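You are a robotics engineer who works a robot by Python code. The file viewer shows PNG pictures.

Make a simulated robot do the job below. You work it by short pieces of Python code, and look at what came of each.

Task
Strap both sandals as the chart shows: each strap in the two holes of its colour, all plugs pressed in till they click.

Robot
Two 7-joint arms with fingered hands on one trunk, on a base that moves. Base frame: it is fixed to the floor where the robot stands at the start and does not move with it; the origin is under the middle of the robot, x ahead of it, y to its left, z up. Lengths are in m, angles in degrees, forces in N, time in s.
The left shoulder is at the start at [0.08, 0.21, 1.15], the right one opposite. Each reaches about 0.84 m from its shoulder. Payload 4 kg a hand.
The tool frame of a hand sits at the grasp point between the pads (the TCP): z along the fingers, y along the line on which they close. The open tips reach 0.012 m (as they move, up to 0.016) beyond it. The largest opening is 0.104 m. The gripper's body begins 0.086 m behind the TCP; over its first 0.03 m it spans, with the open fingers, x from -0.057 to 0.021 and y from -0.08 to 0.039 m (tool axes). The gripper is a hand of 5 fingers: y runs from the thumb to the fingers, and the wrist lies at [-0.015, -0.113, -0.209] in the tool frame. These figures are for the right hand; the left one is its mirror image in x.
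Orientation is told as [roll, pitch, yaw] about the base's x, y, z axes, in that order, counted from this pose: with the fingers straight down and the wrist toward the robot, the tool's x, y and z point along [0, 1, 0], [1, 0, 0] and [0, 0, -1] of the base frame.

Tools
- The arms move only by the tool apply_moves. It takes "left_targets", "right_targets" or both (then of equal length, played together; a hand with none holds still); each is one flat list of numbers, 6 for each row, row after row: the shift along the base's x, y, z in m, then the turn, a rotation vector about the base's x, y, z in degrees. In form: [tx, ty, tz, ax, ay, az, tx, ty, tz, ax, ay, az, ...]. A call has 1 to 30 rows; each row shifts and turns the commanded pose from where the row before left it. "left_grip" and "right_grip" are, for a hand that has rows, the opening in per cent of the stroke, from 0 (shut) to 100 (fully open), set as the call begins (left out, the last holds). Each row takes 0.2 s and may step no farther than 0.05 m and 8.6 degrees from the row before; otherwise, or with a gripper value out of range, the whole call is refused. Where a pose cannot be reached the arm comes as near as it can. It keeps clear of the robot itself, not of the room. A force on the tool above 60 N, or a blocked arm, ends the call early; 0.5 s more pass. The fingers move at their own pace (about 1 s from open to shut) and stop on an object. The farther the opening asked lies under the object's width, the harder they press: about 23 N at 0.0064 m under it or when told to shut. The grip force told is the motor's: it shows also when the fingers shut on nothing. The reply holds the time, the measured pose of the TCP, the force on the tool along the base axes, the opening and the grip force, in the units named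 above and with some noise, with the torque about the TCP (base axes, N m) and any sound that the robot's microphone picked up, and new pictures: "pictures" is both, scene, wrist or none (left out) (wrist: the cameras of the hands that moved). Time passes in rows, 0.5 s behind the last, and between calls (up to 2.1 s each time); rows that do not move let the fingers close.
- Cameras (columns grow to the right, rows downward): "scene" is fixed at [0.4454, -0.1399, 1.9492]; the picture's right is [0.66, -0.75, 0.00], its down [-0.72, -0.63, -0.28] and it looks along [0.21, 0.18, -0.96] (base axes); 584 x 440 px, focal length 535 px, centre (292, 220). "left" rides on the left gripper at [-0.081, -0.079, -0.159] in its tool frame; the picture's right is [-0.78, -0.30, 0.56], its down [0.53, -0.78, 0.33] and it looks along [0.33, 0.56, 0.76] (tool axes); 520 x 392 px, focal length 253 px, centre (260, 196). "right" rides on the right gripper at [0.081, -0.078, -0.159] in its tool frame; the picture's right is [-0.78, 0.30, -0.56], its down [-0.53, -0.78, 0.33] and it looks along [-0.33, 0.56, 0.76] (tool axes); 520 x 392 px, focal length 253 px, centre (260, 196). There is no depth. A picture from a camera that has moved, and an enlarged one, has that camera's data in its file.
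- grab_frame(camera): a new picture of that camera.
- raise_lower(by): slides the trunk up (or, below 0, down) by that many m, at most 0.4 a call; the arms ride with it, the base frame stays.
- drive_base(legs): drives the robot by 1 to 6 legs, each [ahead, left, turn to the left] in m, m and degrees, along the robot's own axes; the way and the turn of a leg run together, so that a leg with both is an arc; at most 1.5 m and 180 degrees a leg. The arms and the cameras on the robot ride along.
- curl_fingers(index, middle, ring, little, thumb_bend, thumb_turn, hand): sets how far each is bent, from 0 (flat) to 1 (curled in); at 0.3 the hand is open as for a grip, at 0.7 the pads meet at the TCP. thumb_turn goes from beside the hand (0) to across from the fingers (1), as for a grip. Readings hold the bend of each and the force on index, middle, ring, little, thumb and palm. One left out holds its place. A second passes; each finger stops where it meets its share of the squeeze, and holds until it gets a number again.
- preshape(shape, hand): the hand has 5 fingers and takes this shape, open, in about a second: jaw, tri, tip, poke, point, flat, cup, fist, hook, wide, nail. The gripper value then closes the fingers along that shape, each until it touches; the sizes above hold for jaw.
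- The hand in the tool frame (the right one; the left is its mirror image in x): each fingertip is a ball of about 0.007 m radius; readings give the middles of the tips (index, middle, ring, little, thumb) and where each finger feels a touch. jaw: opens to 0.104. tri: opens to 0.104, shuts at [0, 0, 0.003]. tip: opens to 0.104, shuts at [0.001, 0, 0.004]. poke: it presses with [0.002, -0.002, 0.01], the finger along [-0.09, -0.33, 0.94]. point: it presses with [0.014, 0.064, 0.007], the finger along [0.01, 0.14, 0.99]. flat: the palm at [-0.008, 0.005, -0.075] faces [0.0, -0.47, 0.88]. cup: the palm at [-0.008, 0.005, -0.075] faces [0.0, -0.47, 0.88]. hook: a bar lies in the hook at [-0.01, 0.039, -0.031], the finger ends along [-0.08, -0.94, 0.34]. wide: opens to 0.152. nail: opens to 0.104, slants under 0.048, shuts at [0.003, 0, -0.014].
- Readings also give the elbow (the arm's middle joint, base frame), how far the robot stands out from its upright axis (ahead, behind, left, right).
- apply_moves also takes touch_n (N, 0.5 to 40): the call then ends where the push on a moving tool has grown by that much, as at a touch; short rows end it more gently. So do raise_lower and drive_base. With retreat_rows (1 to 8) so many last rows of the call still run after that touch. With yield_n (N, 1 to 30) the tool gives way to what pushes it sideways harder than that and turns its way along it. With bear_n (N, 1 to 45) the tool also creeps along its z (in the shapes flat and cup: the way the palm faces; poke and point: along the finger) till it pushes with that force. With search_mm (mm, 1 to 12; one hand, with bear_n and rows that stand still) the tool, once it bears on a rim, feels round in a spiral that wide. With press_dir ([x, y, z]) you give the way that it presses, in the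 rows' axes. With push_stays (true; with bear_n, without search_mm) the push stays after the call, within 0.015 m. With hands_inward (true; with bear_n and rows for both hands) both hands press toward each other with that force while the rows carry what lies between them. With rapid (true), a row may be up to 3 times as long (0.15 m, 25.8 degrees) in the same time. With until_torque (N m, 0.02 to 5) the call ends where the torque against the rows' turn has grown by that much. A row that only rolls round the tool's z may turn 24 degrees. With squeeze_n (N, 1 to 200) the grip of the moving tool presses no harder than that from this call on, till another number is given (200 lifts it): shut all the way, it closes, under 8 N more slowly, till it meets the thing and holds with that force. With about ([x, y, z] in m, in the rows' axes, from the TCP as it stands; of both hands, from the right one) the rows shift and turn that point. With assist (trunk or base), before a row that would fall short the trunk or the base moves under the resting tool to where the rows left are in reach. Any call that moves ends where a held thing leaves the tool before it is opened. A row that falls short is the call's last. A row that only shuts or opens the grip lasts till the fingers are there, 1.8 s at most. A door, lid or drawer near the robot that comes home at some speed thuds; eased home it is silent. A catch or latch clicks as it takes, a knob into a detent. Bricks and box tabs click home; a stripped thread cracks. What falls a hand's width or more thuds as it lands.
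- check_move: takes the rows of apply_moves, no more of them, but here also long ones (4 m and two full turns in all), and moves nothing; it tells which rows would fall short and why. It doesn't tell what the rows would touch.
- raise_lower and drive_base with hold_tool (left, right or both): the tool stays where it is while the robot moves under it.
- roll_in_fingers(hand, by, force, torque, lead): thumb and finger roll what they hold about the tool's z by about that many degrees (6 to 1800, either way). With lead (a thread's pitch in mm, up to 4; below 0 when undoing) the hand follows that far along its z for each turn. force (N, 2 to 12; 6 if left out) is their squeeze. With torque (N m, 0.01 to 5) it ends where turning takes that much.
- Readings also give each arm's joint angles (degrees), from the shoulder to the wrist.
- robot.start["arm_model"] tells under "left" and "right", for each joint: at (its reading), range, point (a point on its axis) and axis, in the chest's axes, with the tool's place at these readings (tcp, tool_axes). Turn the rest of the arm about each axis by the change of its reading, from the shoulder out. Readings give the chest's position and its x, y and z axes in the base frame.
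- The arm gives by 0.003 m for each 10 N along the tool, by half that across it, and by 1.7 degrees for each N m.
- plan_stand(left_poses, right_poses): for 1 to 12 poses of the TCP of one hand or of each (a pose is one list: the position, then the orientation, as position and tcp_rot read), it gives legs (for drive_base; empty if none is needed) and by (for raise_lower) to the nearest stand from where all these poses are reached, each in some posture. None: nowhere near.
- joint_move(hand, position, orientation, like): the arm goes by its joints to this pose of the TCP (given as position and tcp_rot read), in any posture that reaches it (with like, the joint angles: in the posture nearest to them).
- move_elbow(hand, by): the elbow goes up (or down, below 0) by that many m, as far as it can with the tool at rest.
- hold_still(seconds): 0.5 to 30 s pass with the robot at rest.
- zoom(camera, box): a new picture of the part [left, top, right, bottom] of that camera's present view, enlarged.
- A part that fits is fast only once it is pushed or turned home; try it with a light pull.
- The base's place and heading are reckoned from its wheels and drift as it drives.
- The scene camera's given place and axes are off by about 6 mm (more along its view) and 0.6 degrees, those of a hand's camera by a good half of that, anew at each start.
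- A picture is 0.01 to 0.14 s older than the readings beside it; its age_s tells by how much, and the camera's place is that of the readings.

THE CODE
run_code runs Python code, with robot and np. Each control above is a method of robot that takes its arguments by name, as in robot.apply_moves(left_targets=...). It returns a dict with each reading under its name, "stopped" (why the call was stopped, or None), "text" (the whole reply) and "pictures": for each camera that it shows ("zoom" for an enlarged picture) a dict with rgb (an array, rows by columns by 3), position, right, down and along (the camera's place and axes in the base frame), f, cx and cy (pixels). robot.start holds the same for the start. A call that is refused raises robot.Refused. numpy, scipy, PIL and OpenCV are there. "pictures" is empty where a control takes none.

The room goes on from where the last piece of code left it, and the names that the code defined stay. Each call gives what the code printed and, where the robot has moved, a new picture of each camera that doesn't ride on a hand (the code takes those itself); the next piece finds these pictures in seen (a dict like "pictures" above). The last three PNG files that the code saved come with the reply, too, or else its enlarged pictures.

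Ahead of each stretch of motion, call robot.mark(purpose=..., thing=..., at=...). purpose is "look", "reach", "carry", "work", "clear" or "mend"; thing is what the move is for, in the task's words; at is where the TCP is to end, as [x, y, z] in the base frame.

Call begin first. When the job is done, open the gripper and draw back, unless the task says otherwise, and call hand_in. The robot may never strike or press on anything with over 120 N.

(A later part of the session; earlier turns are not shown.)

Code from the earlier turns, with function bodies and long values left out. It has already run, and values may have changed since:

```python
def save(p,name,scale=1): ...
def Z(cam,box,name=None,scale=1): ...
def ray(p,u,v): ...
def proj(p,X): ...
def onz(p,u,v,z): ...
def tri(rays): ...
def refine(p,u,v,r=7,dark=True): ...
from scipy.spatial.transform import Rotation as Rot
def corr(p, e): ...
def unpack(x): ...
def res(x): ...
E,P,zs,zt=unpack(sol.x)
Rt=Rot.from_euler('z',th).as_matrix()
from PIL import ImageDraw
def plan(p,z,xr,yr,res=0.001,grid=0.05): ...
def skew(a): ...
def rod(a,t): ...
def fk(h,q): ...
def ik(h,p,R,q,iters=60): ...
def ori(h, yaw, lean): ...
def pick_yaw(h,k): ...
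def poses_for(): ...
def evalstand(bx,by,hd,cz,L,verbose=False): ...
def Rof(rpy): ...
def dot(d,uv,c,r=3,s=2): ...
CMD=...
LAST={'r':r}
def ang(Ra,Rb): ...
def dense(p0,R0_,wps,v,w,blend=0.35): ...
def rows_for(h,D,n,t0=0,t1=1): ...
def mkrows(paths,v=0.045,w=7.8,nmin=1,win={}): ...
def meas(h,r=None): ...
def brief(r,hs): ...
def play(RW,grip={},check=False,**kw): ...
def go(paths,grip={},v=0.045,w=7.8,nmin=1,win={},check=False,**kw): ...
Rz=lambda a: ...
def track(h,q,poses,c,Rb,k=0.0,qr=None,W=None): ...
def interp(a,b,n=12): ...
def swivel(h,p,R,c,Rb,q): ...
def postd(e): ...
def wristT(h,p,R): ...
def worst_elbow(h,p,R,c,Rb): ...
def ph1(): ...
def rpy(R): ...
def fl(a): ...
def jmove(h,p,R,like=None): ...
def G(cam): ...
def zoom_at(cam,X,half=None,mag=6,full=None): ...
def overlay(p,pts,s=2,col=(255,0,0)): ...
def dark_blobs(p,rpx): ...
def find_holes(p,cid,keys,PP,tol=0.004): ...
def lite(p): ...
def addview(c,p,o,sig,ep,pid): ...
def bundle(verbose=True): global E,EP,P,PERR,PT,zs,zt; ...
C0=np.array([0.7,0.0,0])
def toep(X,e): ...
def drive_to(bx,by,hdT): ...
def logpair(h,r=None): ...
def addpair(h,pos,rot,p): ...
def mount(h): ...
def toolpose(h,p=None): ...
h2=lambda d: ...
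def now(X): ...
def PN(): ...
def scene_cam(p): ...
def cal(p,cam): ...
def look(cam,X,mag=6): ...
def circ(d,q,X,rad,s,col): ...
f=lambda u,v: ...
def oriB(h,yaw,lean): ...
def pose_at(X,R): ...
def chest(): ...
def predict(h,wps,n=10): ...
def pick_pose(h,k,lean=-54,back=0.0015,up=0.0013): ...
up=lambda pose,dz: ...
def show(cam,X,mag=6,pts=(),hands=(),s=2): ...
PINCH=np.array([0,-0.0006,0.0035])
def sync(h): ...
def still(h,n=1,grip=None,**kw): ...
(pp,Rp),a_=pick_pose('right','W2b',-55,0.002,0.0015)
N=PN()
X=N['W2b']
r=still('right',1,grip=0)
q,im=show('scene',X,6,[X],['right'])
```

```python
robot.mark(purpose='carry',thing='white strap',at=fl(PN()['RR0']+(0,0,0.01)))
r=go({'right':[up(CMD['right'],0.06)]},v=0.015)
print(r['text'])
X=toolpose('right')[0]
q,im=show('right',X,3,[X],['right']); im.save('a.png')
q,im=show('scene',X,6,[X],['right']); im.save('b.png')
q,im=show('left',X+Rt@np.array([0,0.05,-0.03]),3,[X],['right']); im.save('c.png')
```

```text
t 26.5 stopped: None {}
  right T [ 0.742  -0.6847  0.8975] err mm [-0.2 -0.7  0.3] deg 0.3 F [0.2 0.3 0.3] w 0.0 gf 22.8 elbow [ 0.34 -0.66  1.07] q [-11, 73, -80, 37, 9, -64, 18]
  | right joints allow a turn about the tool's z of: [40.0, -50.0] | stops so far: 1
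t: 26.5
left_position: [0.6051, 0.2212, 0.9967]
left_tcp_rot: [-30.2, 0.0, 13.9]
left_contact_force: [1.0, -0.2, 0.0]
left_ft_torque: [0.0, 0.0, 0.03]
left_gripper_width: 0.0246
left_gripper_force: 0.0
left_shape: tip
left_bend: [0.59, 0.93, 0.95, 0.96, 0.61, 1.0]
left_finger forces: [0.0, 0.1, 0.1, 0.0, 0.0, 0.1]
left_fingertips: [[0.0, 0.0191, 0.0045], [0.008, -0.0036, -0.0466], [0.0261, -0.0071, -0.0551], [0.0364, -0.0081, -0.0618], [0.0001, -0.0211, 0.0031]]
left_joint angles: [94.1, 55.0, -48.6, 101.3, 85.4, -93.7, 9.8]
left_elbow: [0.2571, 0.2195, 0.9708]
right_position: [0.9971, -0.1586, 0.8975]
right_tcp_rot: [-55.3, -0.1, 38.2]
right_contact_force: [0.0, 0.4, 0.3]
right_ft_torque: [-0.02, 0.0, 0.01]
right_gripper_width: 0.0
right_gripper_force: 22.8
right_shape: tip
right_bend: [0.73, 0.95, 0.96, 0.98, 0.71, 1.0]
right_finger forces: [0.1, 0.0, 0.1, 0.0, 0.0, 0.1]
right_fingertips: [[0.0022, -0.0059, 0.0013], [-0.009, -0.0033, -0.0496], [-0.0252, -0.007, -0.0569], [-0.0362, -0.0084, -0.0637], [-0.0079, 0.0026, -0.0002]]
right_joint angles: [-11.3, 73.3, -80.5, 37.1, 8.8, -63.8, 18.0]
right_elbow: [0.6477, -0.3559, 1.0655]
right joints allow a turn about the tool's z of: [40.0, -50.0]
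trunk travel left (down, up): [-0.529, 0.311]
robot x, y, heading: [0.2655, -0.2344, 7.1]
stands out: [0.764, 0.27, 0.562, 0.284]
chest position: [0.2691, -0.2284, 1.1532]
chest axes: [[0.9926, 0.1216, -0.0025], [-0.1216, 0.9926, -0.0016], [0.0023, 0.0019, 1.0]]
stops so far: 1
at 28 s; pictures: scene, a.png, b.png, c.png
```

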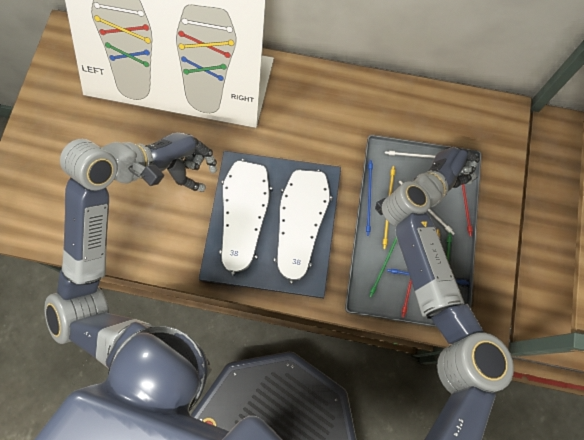

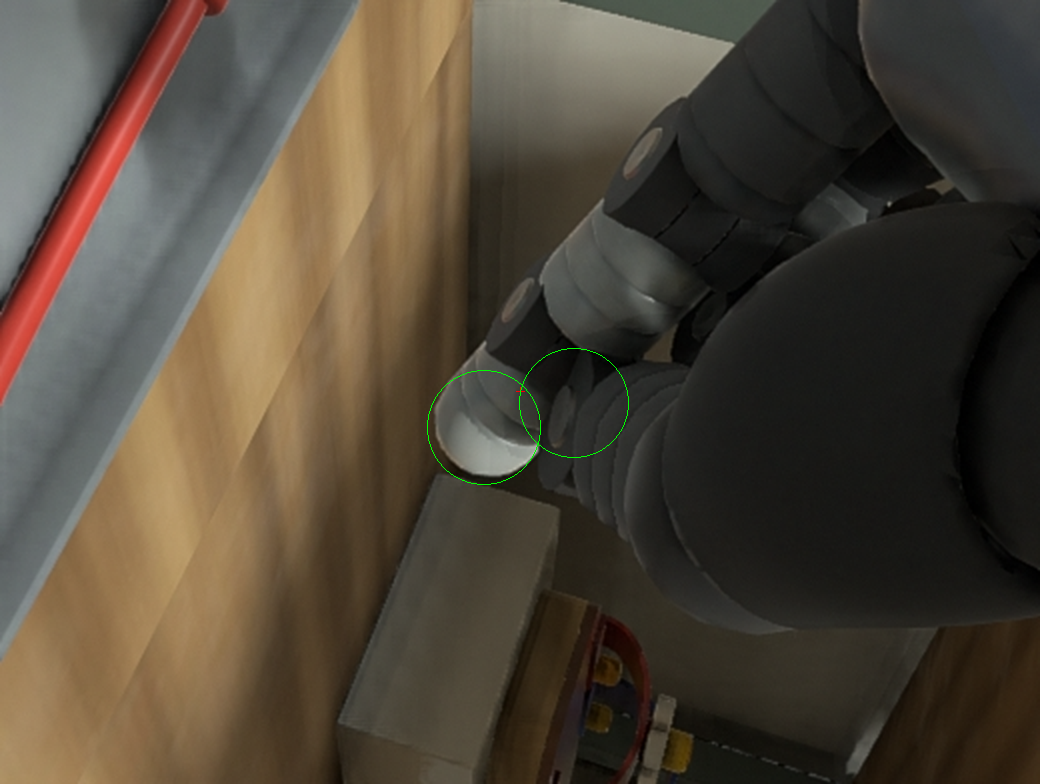

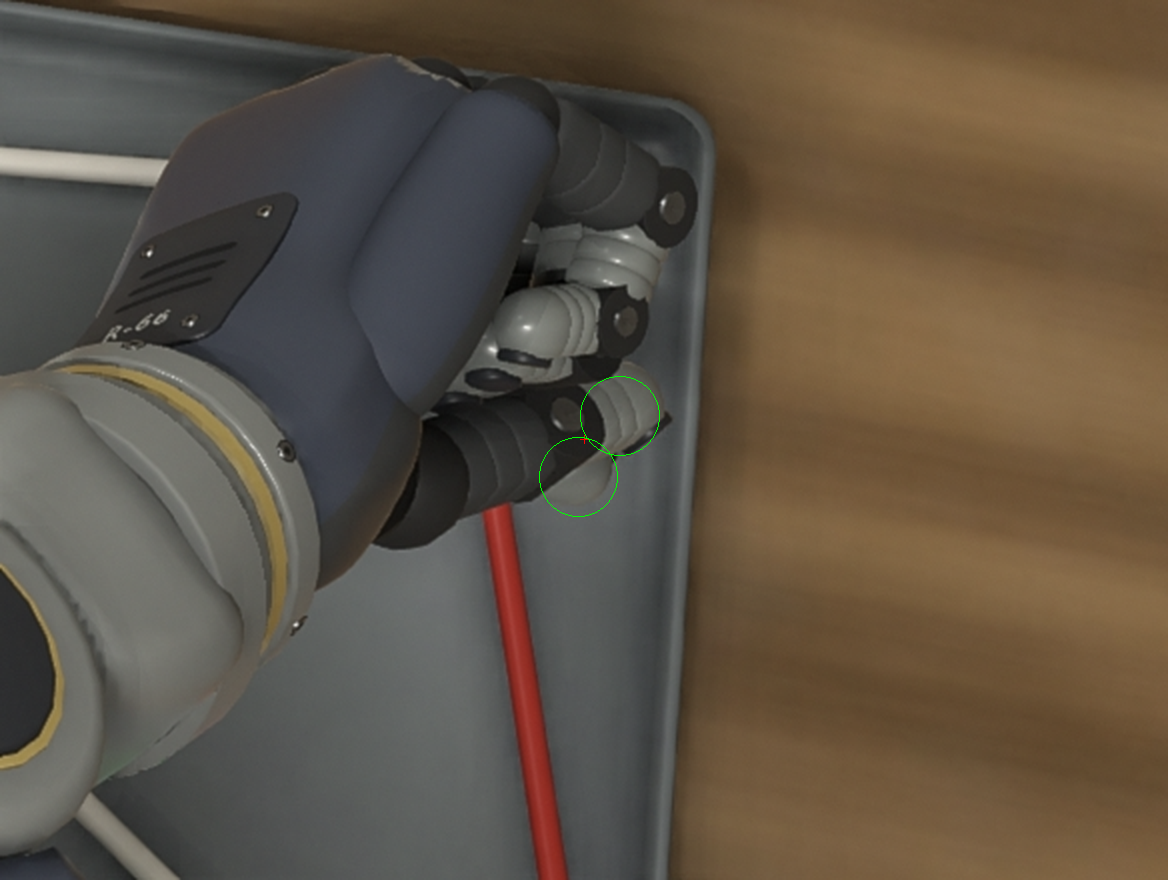

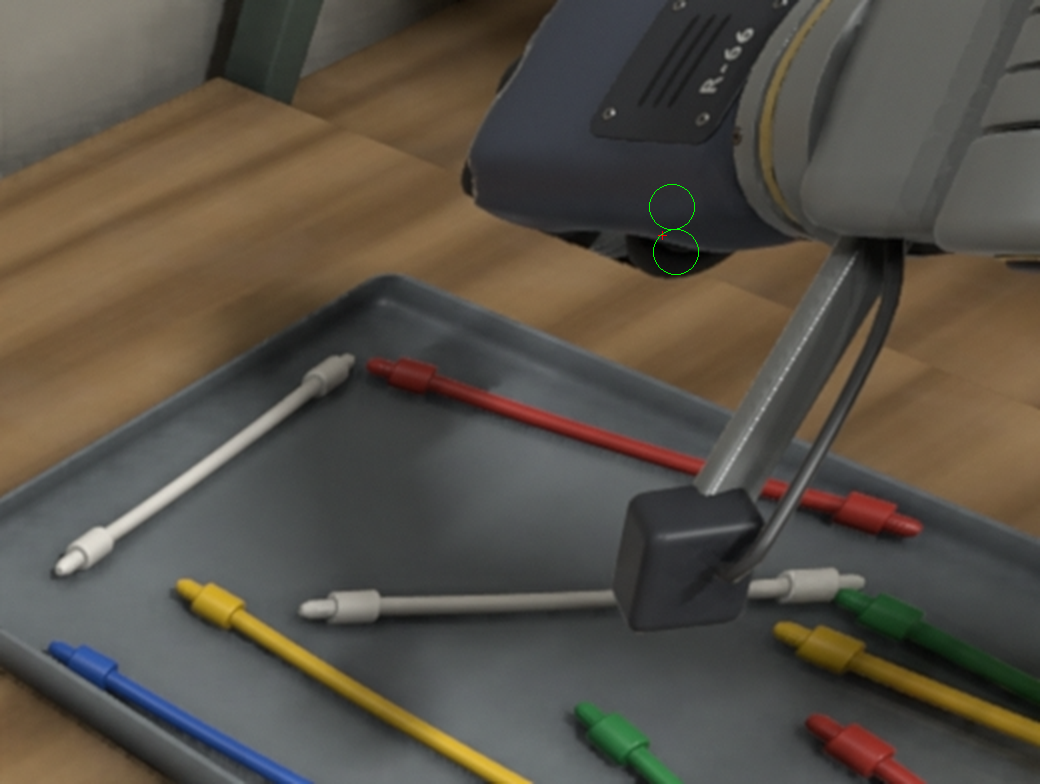

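```python
qL=look('left',Rt@np.array([0.72,-0.63,0.83]),3); overlay(qL,[]).save('a.png')
qS=look('scene',Rt@np.array([0.70,-0.65,0.83]),4); overlay(qS,[]).save('b.png')
qR=cal(G('right'),'right'); overlay(qR,[]).save('c.png')
```

```text
at 32 s; pictures: a.png, b.png, c.png
```

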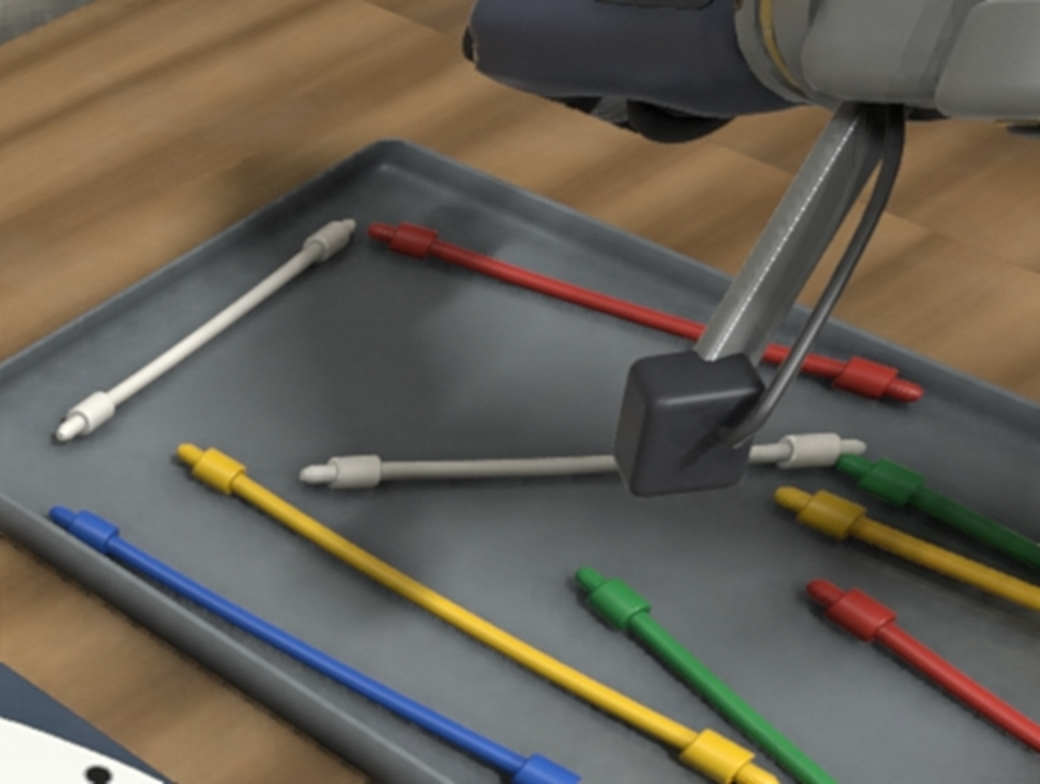

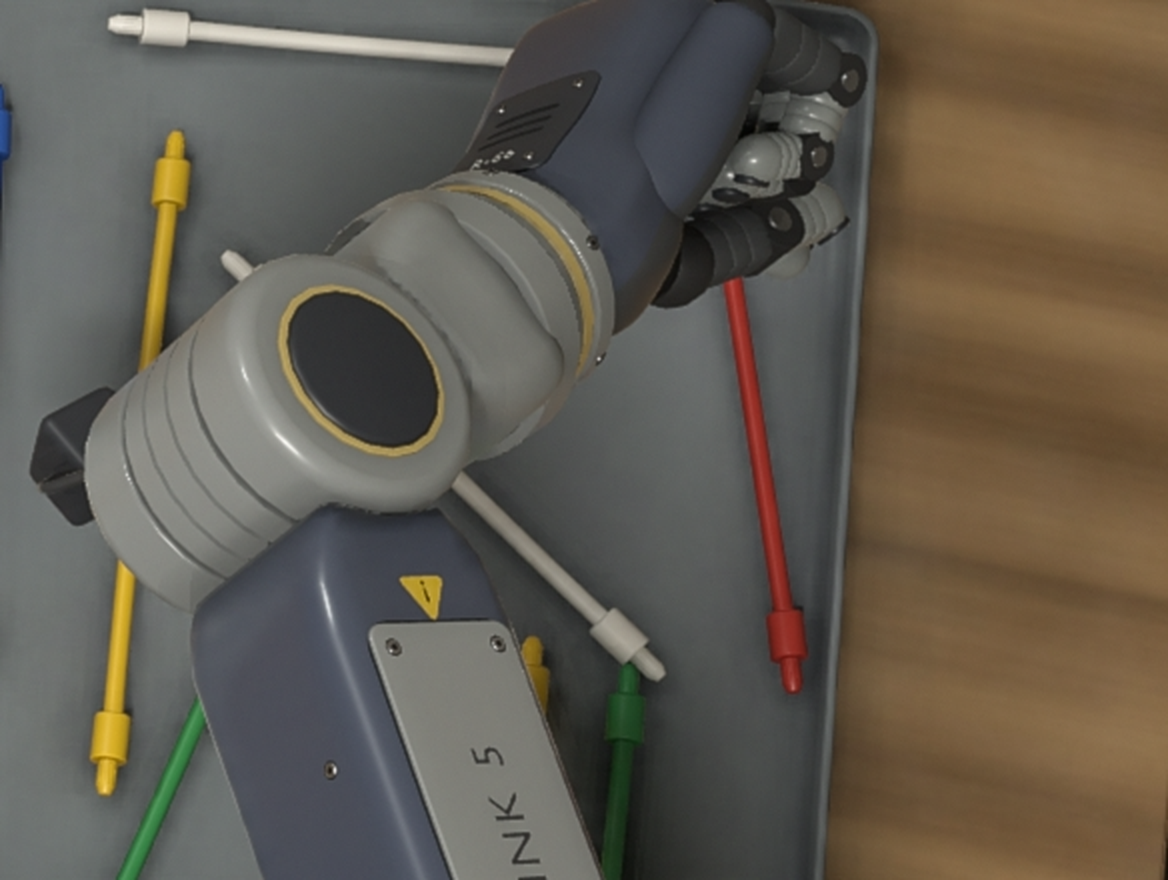

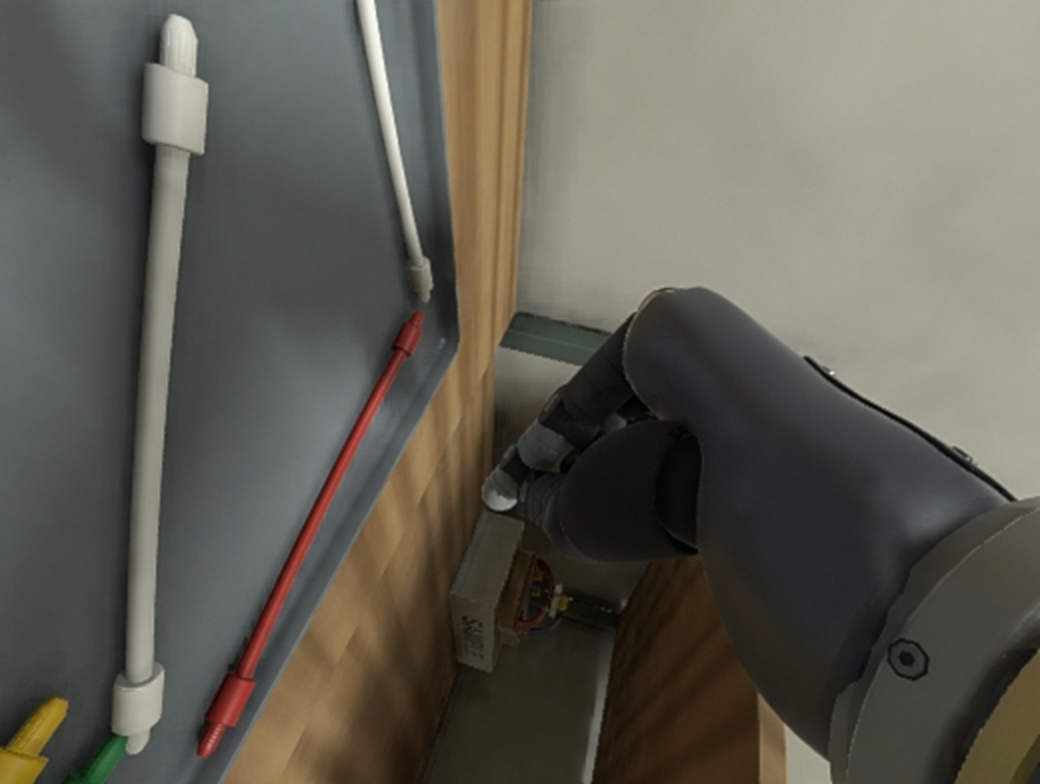

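```python
UN=lambda X:(np.array(X)-C0-np.array([EP[-1][0],EP[-1][1],0]))@Rot.from_euler('z',EP[-1][2]).as_matrix()+C0
MOVED={}   # current places (start frame) of plugs that have shifted
def PN():
    d={k:now(v) for k,v in P.items()}; d.update({k:now(v) for k,v in MOVED.items()}); return d
def tri2(*views):
    X,e=tri([ray(q,u/2+.25,v/2+.25) for q,(u,v) in views]); return X,np.round(np.array(e)*1000,1)
for k,vs in dict(R1a=((qL,(413,240)),(qR,(407,338))),R1b=((qL,(865,378)),(qS,(786,634)),(qR,(230,700))),W2a=((qL,(356,471)),(qR,(176,108))),W2b=((qL,(812,450)),(qS,(619,636)),(qR,(138,703))),W1b=((qL,(328,241)),(qR,(419,274))),G2a=((qL,(893,482)),(qS,(625,717)))).items():
    X,e=tri2(*vs); print(k,(Rt.T@X).round(4),e,'was',(Rt.T@PN()[k]).round(4))
    if k not in('W1b','G2a'): MOVED[k]=UN(np.r_[X[:2],zt])
(pp,Rp),a_=pick_pose('left','R1a',-54)
print(rpy(Rt.T@Rp),Rt.T@wristT('left',pp,Rp))
TB=lambda x,y,z:Rt@np.array([x,y,z])
park_r=(TB(0.58,-0.70,1.15),oriB('right',45,-45))
predict('right',[park_r])
mid=(TB(0.68,-0.42,1.0),oriB('left',-50,-10))
predict('left',[mid,up((pp,Rp),0.06),(pp,Rp)])
```

```text
R1a [ 0.7947 -0.68    0.8304] [0.1 0.1] was [ 0.816  -0.692   0.8302]
R1b [ 0.6508 -0.7082  0.8313] [0.6 0.5 0.9] was [ 0.6697 -0.6892  0.8302]
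W2a [ 0.7301 -0.5577  0.8313] [0.2 0.2] was [ 0.7312 -0.5539  0.8301]
W2b [ 0.6435 -0.6626  0.832 ] [0.5 0.4 0.6] was [ 0.7419 -0.6889  0.8353]
W1b [ 0.8152 -0.6592  0.8301] [0.3 0.3] was [ 0.8149 -0.6587  0.8301]
G2a [ 0.6212 -0.6661  0.8308] [0.2 0.2] was [ 0.6214 -0.6666  0.8304]
[ 54.          0.        -78.9091533] [ 0.61156735 -0.60133438  0.96855101]
  pred right [34, 89, -55, 93, 66, -75, -34] err 0.0000 elbow [ 0.2  -0.83  1.14] table 0.26 post 0.12
  pred left [44, 78, -67, 96, 58, -82, 17] err 0.0000 elbow [ 0.53 -0.08  1.08] table 0.16 post 0.74
  pred left [-5, 76, -89, 36, 23, -38, 4] err 0.0000 elbow [ 0.52 -0.32  1.08] table 0.26 post 0.50
  pred left [-9, 71, -90, 26, 17, -31, 10] err 0.0000 elbow [ 0.5  -0.33  1.05] table 0.23 post 0.48
at 32 s; pictures: none, as the robot has not moved
```

```python
def body(h,p,R,elbow):
    s=1 if h=='right' else -1
    pts=[((0,0,0),.02),((-.025*s,.02,-.04),.035),((-.015*s,.02,-.08),.045),((0,-.04,-.06),.03),((-.015*s,-.03,-.115),.045),((-.015*s,-.07,-.155),.05),((-.015*s,-.113,-.209),.065),((.085*s,-.084,-.167),.027),((.05*s,-.075,-.16),.02)]
    B=[(p+R@np.array(a),r_) for a,r_ in pts]; w=B[6][0]
    B+=[(w+(elbow-w)*t,0.055 if t<0.9 else 0.075) for t in (0.25,0.5,0.75,1.0)]
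    return B
def simulate(RW):
    c,Rb=chest(); n=len(next(iter(RW.values()))); S={}
    for h in ('left','right'):
        p,R=CMD[h]; ps=[]
        for i in range(n):
            if h in RW: p=p+RW[h][i,:3]; R=Rot.from_rotvec(np.radians(RW[h][i,3:])).as_matrix()@R
            ps.append((p,R))
        o=track(h,np.radians(LAST['r'][h+'_joint angles']),ps,c,Rb); S[h]=(ps,o)
        if h in RW:
            el=np.array([Rt.T@x[2] for x in o]); ed=np.where(el[:,0]>0.41,el[:,2]-0.823,np.hypot(0.41-el[:,0],np.maximum(el[:,2]-0.823,0)))
            print('  sim',h,n,'rows q',np.degrees(o[-1][0]).round(0).astype(int).tolist(),'err %.4f'%max(x[1] for x in o),'elbow',el[-1].round(2),'table %.2f post %.2f'%(ed.min(),min(postd(e) for e in el)))
    cl=[]
    for i in range(n):
        A=body('left',*S['left'][0][i],S['left'][1][i][2]);B=body('right',*S['right'][0][i],S['right'][1][i][2])
        cl.append(min(np.linalg.norm(a-b)-ra-rb for a,ra in A for b,rb in B))
    print('  arm-arm gap min %.3f at row %d, end %.3f'%(min(cl),int(np.argmin(cl)),cl[-1])); return min(cl)
hov=up((pp,Rp),0.02)
RW=mkrows({'right':[park_r],'left':[mid,up((pp,Rp),0.07),hov]},win={'right':(0,0.55),'left':(0.12,1)})
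g=simulate(RW); c=play(RW,check=True)
if g>0.04 and 'every row' in c['text']:
    robot.mark(purpose='reach',thing='red strap',at=fl(pp))
    r=play(RW,grip={'right':26,'left':21},squeeze_n=5)
    logpair('left');logpair('right')
    X=PN()['R1a']
    for cam,n,m in (('left','a.png',3),('right','b.png',3),('scene','c.png',6)):
        q,im=show(cam,X+(0,0,0.01),m,[X],['left']); im.save(n)
    print(Rt.T@(toolpose('left')[0]-CMD['left'][0])*1000,r['left_fingertips'],r['right_fingertips'])
```

```text
sim left 17 rows q [-8, 72, -90, 30, 19, -34, 8] err 0.0000 elbow [ 0.51 -0.33  1.06] table 0.16 post 0.49
  sim right 17 rows q [34, 89, -55, 93, 66, -74, -34] err 0.0000 elbow [ 0.2  -0.83  1.14] table 0.25 post 0.12
  arm-arm gap min 0.066 at row 13, end 0.107
17 rows: every row is in reach
left fingertips at the last pose, as now bent (base frame): [[1.053, -0.143, 0.851], [1.01, -0.151, 0.889], [1.01, -0.147, 0.906], [1.01, -0.146, 0.919], [1.023, -0.114, 0.852]]
right fingertips at the last pose, as now bent (base frame): [[0.868, -0.269, 1.147], [0.843, -0.262, 1.189], [0.847, -0.266, 1.207], [0.85, -0.267, 1.219], [0.876, -0.261, 1.155]]
t 38.3 stopped: None {}
  right T [ 0.5787 -0.7015  1.1496] err mm [-1.3 -1.5 -0.4] deg 0.6 F [ 0.6 -0.5 -0.2] w 0.0261 gf 0.0 elbow [ 0.19 -0.83  1.14] q [35, 90, -56, 94, 66, -74, -33]
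  left T [ 0.7898 -0.6836  0.8553] err mm [-0.8 -2.2  1.7] deg 0.1 F [0.1 0.  0.1] w 0.0206 gf 0.0 elbow [ 0.51 -0.33  1.06] q [-6, 72, -89, 33, 18, -35, 8]
  | left joints allow a turn about the tool's z of: [30.0, -50.0] | right joints allow a turn about the tool's z of: [250.0, -110.0] | stops so far: 1
[-1.10845249 -1.56751062  0.13222866] [[-0.001, 0.0177, 0.0047], [0.008, -0.0036, -0.0466], [0.0244, -0.0069, -0.0558], [0.0371, -0.0085, -0.0622], [-0.0001, -0.0183, 0.0017]] [[-0.0005, 0.0198, 0.0035], [-0.0089, -0.0046, -0.0474], [-0.0249, -0.0068, -0.0565], [-0.0366, -0.008, -0.0625], [-0.0005, -0.0213, 0.0032]]
at 38 s; pictures: scene, a.png, b.png, c.png
```

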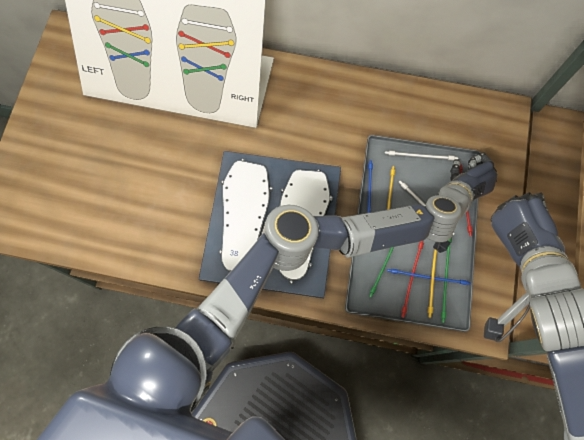

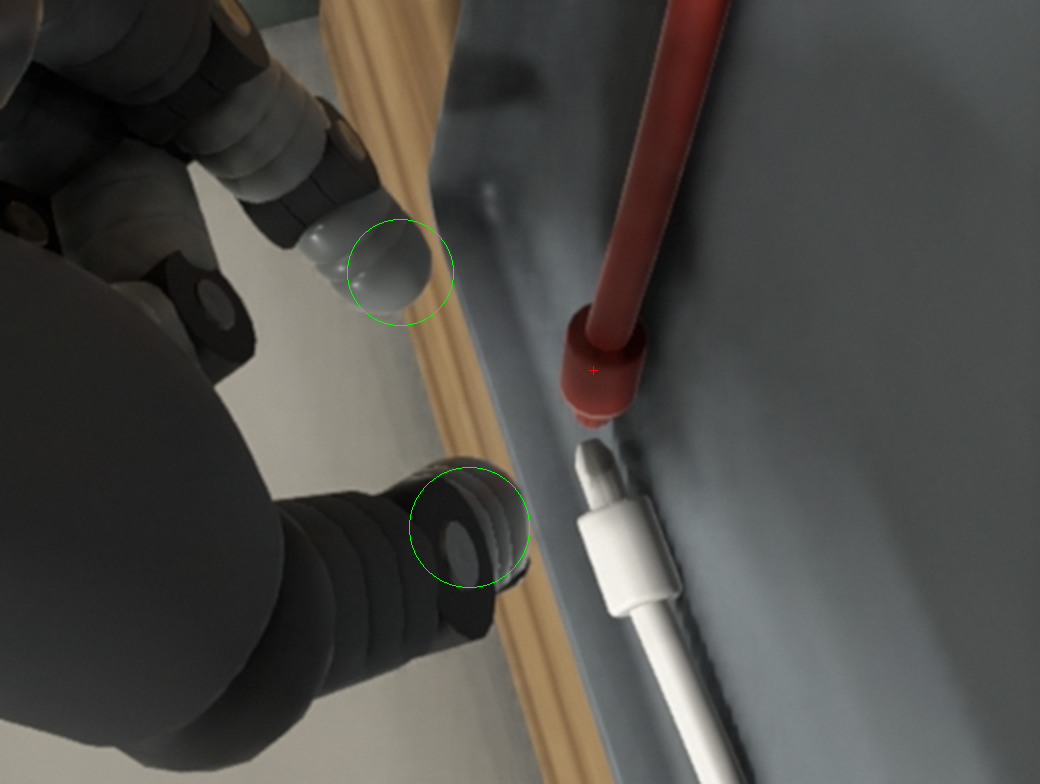

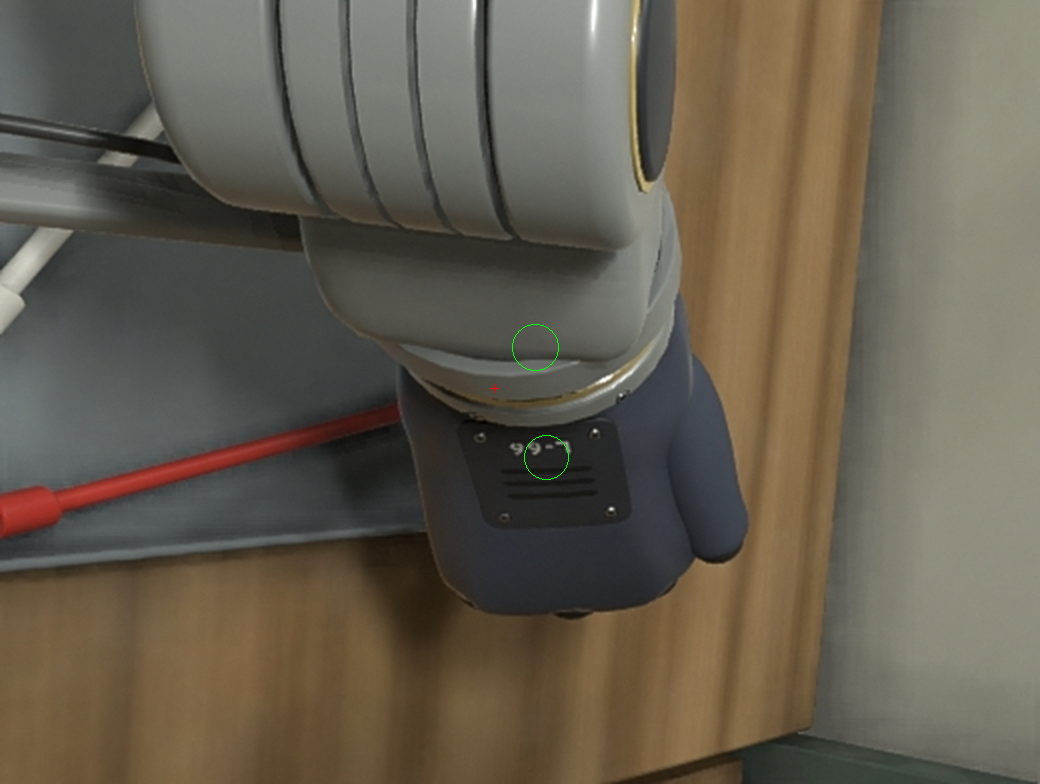

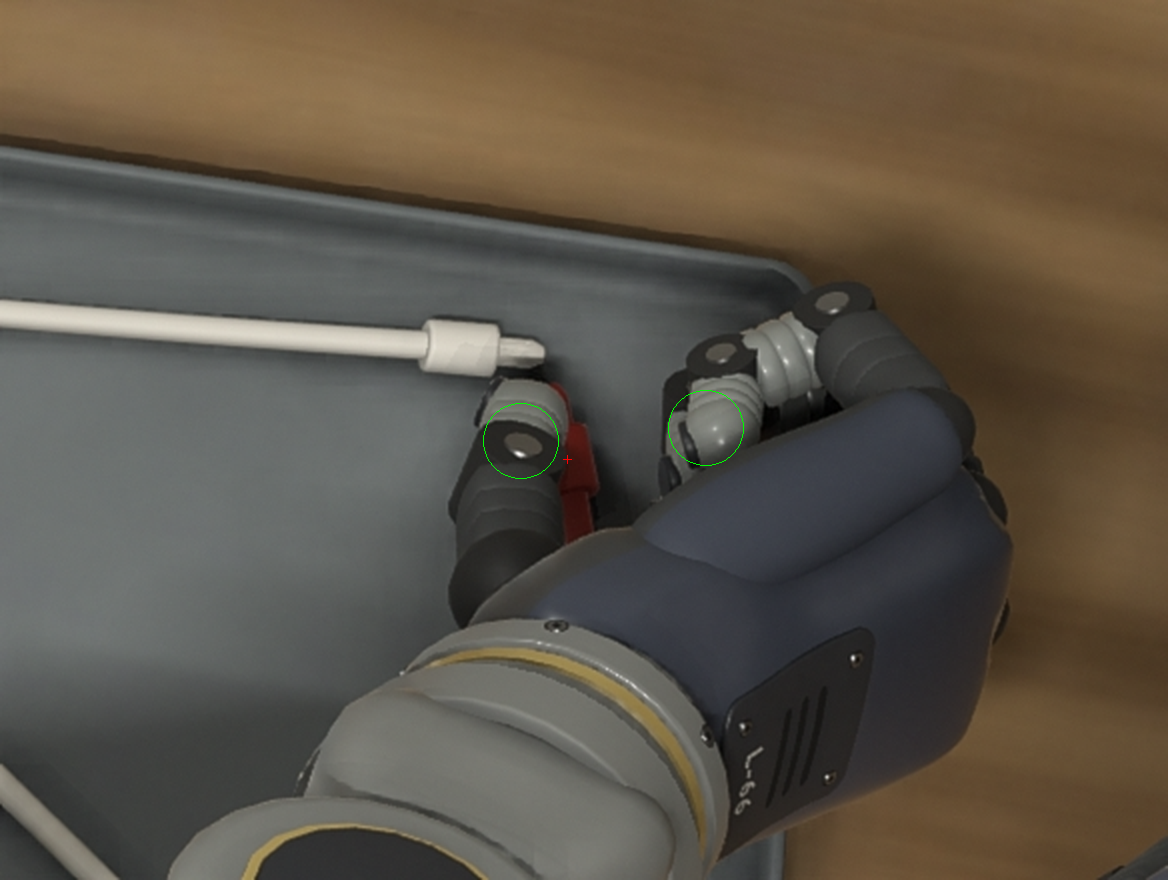

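```python
sync('left')
(pp,Rp),a_=pick_pose('left','R1a',-54,0.0015,-0.002)
RW={'left':np.vstack([mkrows({'left':[up((pp,Rp),0.007)]},v=0.006)['left'],np.tile([0,0,-0.00175,0,0,0],(4,1))])}
r=play(RW,touch_n=2.0); sync('left')
tp,tR=toolpose('left'); print('pinch at',Rt.T@(tp+tR@PINCH),'plug',Rt.T@X,r['left_finger forces'],r['left_fingertips'])
q,im=show('left',X,6,[X],['left']); im.save('a.png')
q,im=show('scene',X,6,[X],['left']); im.save('b.png')
```

```text
t 40.5 stopped: stopped in row 8 (left hand): the force on the tool changed by as much as was asked; the commanded pose now lies on the row's line, as far along as the tool got {}
  left T [ 0.7912 -0.6821  0.8335] err mm [ 0.6 -0.7  3.2] deg 0.1 F [ 0.3 -0.4 -0.3] w 0.0206 gf 0.0 elbow [ 0.51 -0.33  1.05] q [-7, 70, -89, 29, 16, -32, 10]
  | left joints allow a turn about the tool's z of: [10.0, -40.0] | stops so far: 1 | stopped in row 8 (left hand): the force on the tool changed by as much as was asked; the commanded pose now lies on the row's line, as far along as the tool got
pinch at [ 0.79382725 -0.68028821  0.83104652] plug [ 0.79471437 -0.67997195  0.83021139] [0.4, 0.0, 0.0, 0.1, 0.0, 0.0] [[0.0, 0.0187, 0.0041], [0.008, -0.0036, -0.0466], [0.0244, -0.0069, -0.0558], [0.0371, -0.0085, -0.0622], [0.0003, -0.0189, 0.0027]]
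at 41 s; pictures: scene, a.png, b.png
```

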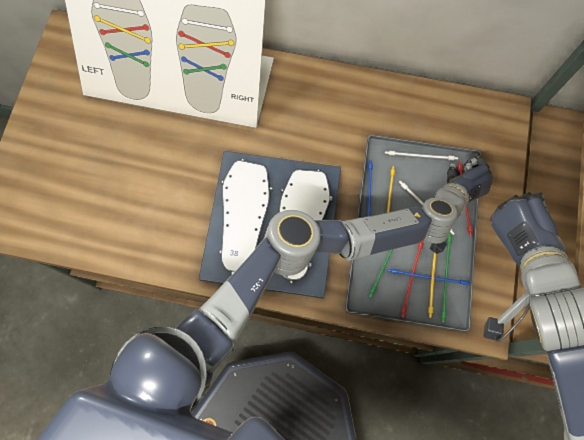

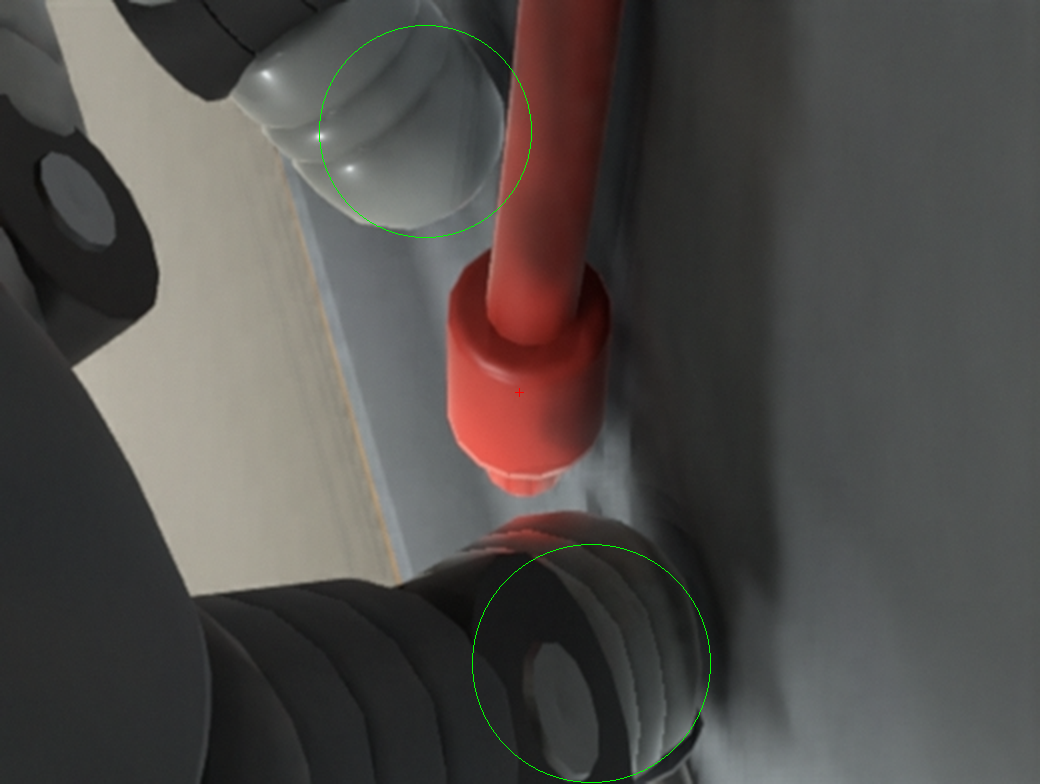

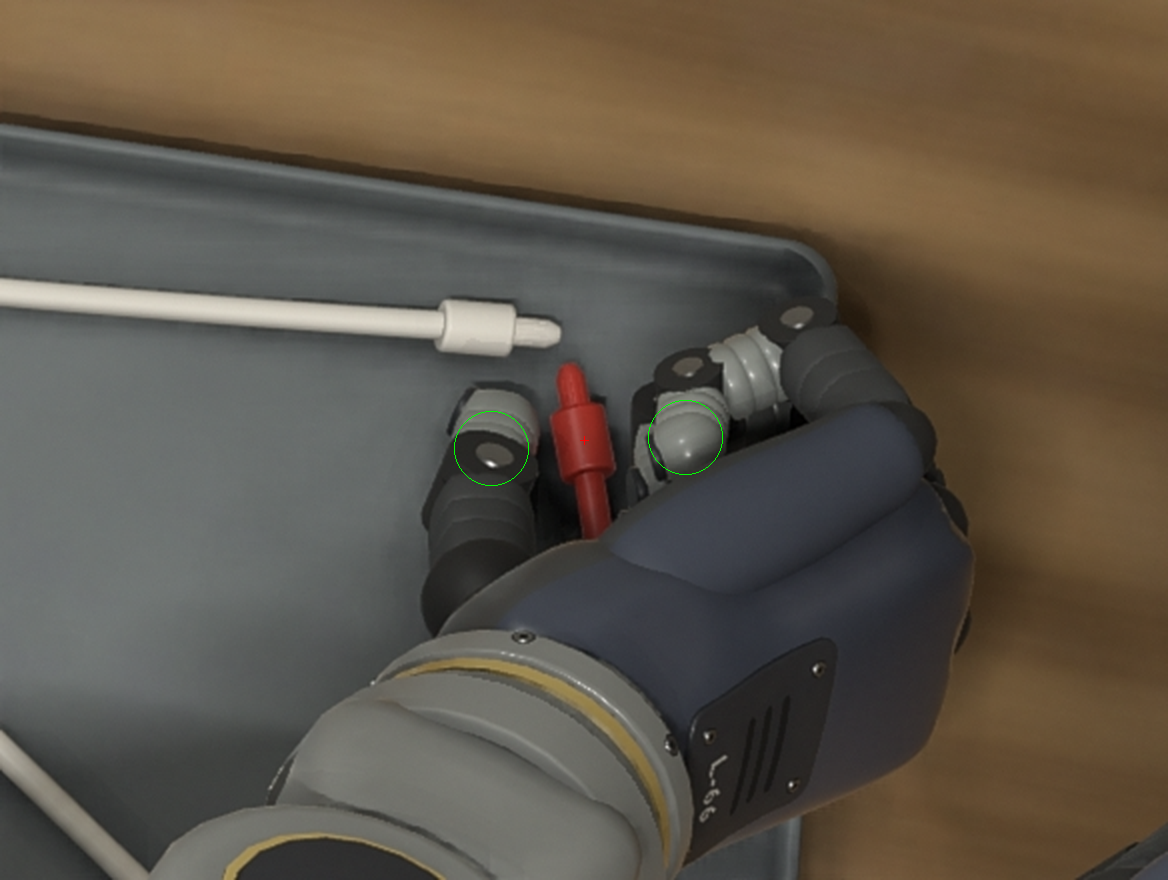

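```python
def fing(h,r=None):
    r=r or LAST['r']; f=np.array(r[h+'_fingertips'])*1000
    print('   idx',f[0].round(1),'thumb',f[4].round(1),'forces',r[h+'_finger forces'],[ (k,v) for k,v in r.items() if 'touch' in k and k.startswith(h)])
r=still('left',3,grip=0,squeeze_n=5); fing('left')
print(r['text'][-900:])
q,im=show('left',X,6,[X],['left']); im.save('a.png')
q,im=show('scene',X,6,[X],['left']); im.save('b.png')
```

```text
t 42.2 stopped: None {}
  left T [ 0.7912 -0.6815  0.8339] err mm [ 0.  -0.1  0.8] deg 0.1 F [ 0.6 -0.7  1.7] w 0.0057 gf 3.0 elbow [ 0.51 -0.33  1.05] q [-7, 70, -89, 30, 16, -32, 10]
  | left joints allow a turn about the tool's z of: [10.0, -40.0] | stops so far: 1
   idx [-1.   9.1  3.9] thumb [ -0.1 -11.1   3.6] forces [4.5, 0.0, 0.0, 0.0, 3.1, 0.0] [('left_touch', [[-0.0035, 0.0067, 0.0067], None, None, None, [-0.0013, -0.0055, 0.0047]])]
5, 0.0, 78.9]
right_contact_force: [1.1, -0.1, 0.8]
right_mean force: [-0.1, 0.07, 0.0]
right_ft_torque: [0.01, -0.04, 0.05]
right_gripper_width: 0.0261
right_gripper_force: 0.0
right_shape: tip
right_bend: [0.59, 0.93, 0.95, 0.96, 0.59, 1.0]
right_finger forces: [0.0, 0.1, 0.1, 0.0, 0.1, 0.0]
right_fingertips: [[-0.0005, 0.0198, 0.0035], [-0.0089, -0.0046, -0.0474], [-0.0249, -0.0068, -0.0565], [-0.0366, -0.008, -0.0625], [-0.0005, -0.0213, 0.0032]]
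right_joint angles: [35.0, 89.9, -56.1, 94.2, 65.8, -73.8, -32.6]
right_elbow: [0.6248, -0.5869, 1.1404]
left joints allow a turn about the tool's z of: [10.0, -40.0]
trunk travel left (down, up): [-0.529, 0.311]
robot x, y, heading: [0.2655, -0.2344, 7.1]
stands out: [0.796, 0.27, 0.281, 0.473]
chest position: [0.2709, -0.2307, 1.1533]
chest axes: [[0.9926, 0.1216, -0.0033], [-0.1216, 0.9926, 0.0007], [0.0034, -0.0003, 1.0]]
stops so far: 1
at 42 s; pictures: scene, a.png, b.png
```

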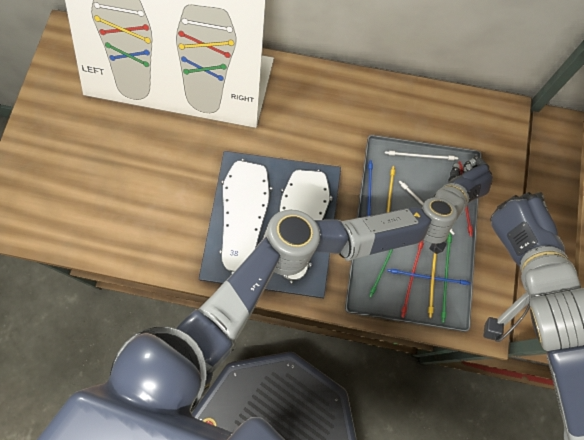

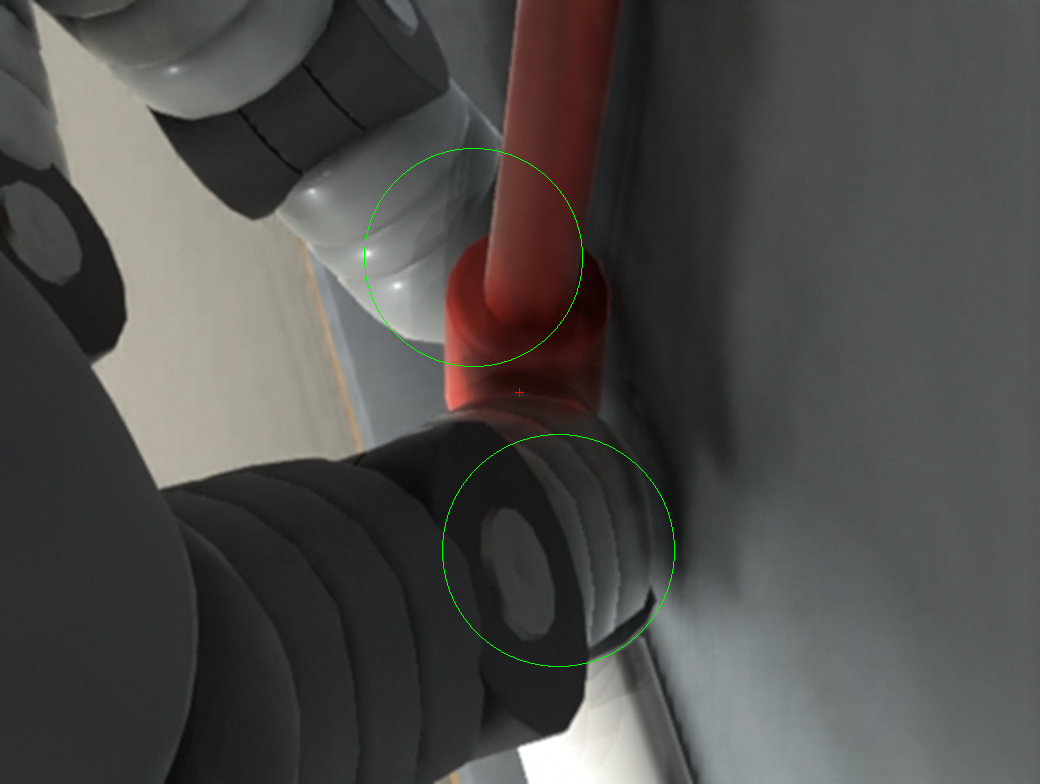

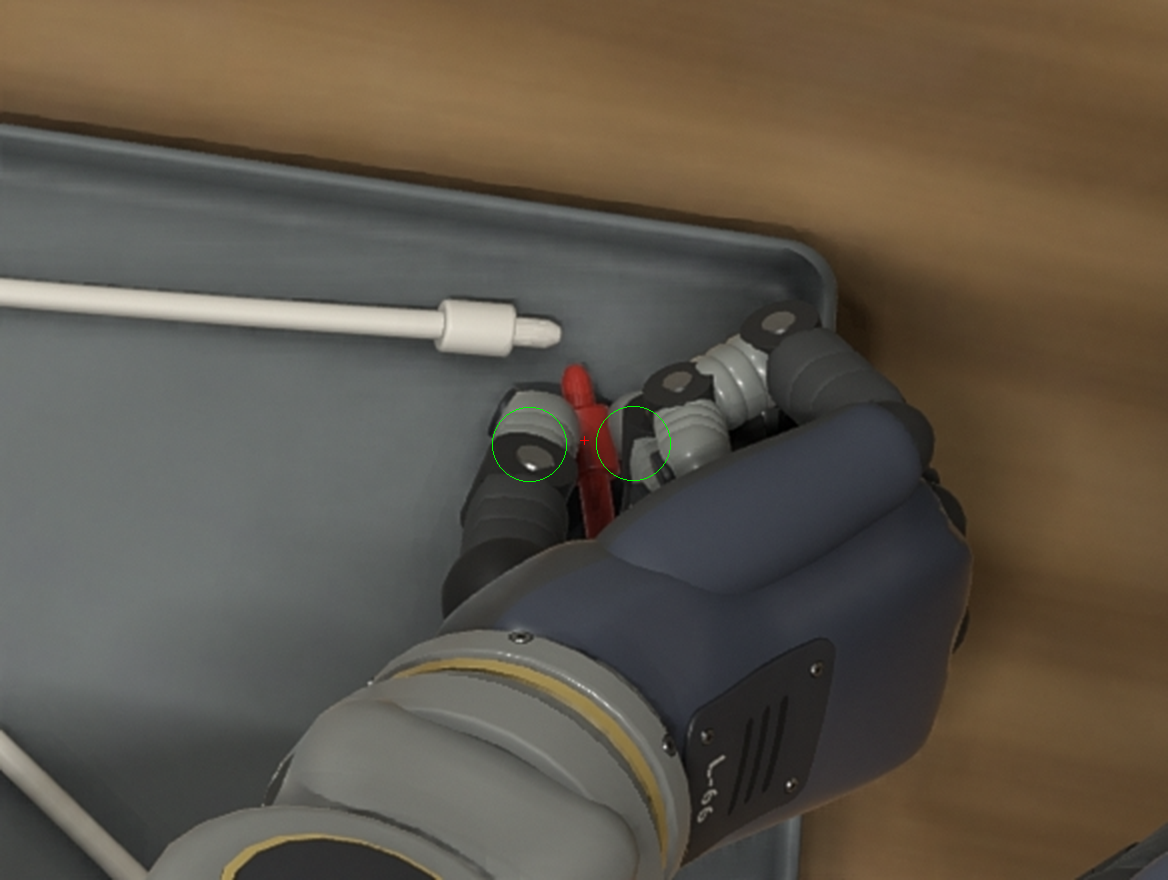

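```python
robot.mark(purpose='carry',thing='red strap',at=fl(PN()['RL1']+(0,0,0.01)))
r=go({'left':[up(CMD['left'],0.025)]},v=0.008); fing('left')
tp,tR=toolpose('left');X=tp+tR@PINCH
q,im=show('left',X,6,[X],['left']); im.save('a.png')
q,im=show('scene',X,6,[X],['left']); im.save('b.png')
```

```text
t 43.7 stopped: None {}
  left T [ 0.7916 -0.6808  0.8617] err mm [0.4 0.6 3.6] deg 0.2 F [-0.3  0.4 -0.1] w 0.006 gf 2.7 elbow [ 0.52 -0.32  1.06] q [-5, 72, -88, 34, 18, -36, 7]
  | left joints allow a turn about the tool's z of: [30.0, -50.0] | stops so far: 1
   idx [-1.   9.1  3.9] thumb [ -0.1 -11.1   3.6] forces [3.2, 0.0, 0.0, 0.0, 3.2, 0.1] [('left_touch', [[-0.0017, 0.0054, 0.0042], None, None, None, [-0.0021, -0.0051, 0.0043]])]
at 44 s; pictures: scene, a.png, b.png
```

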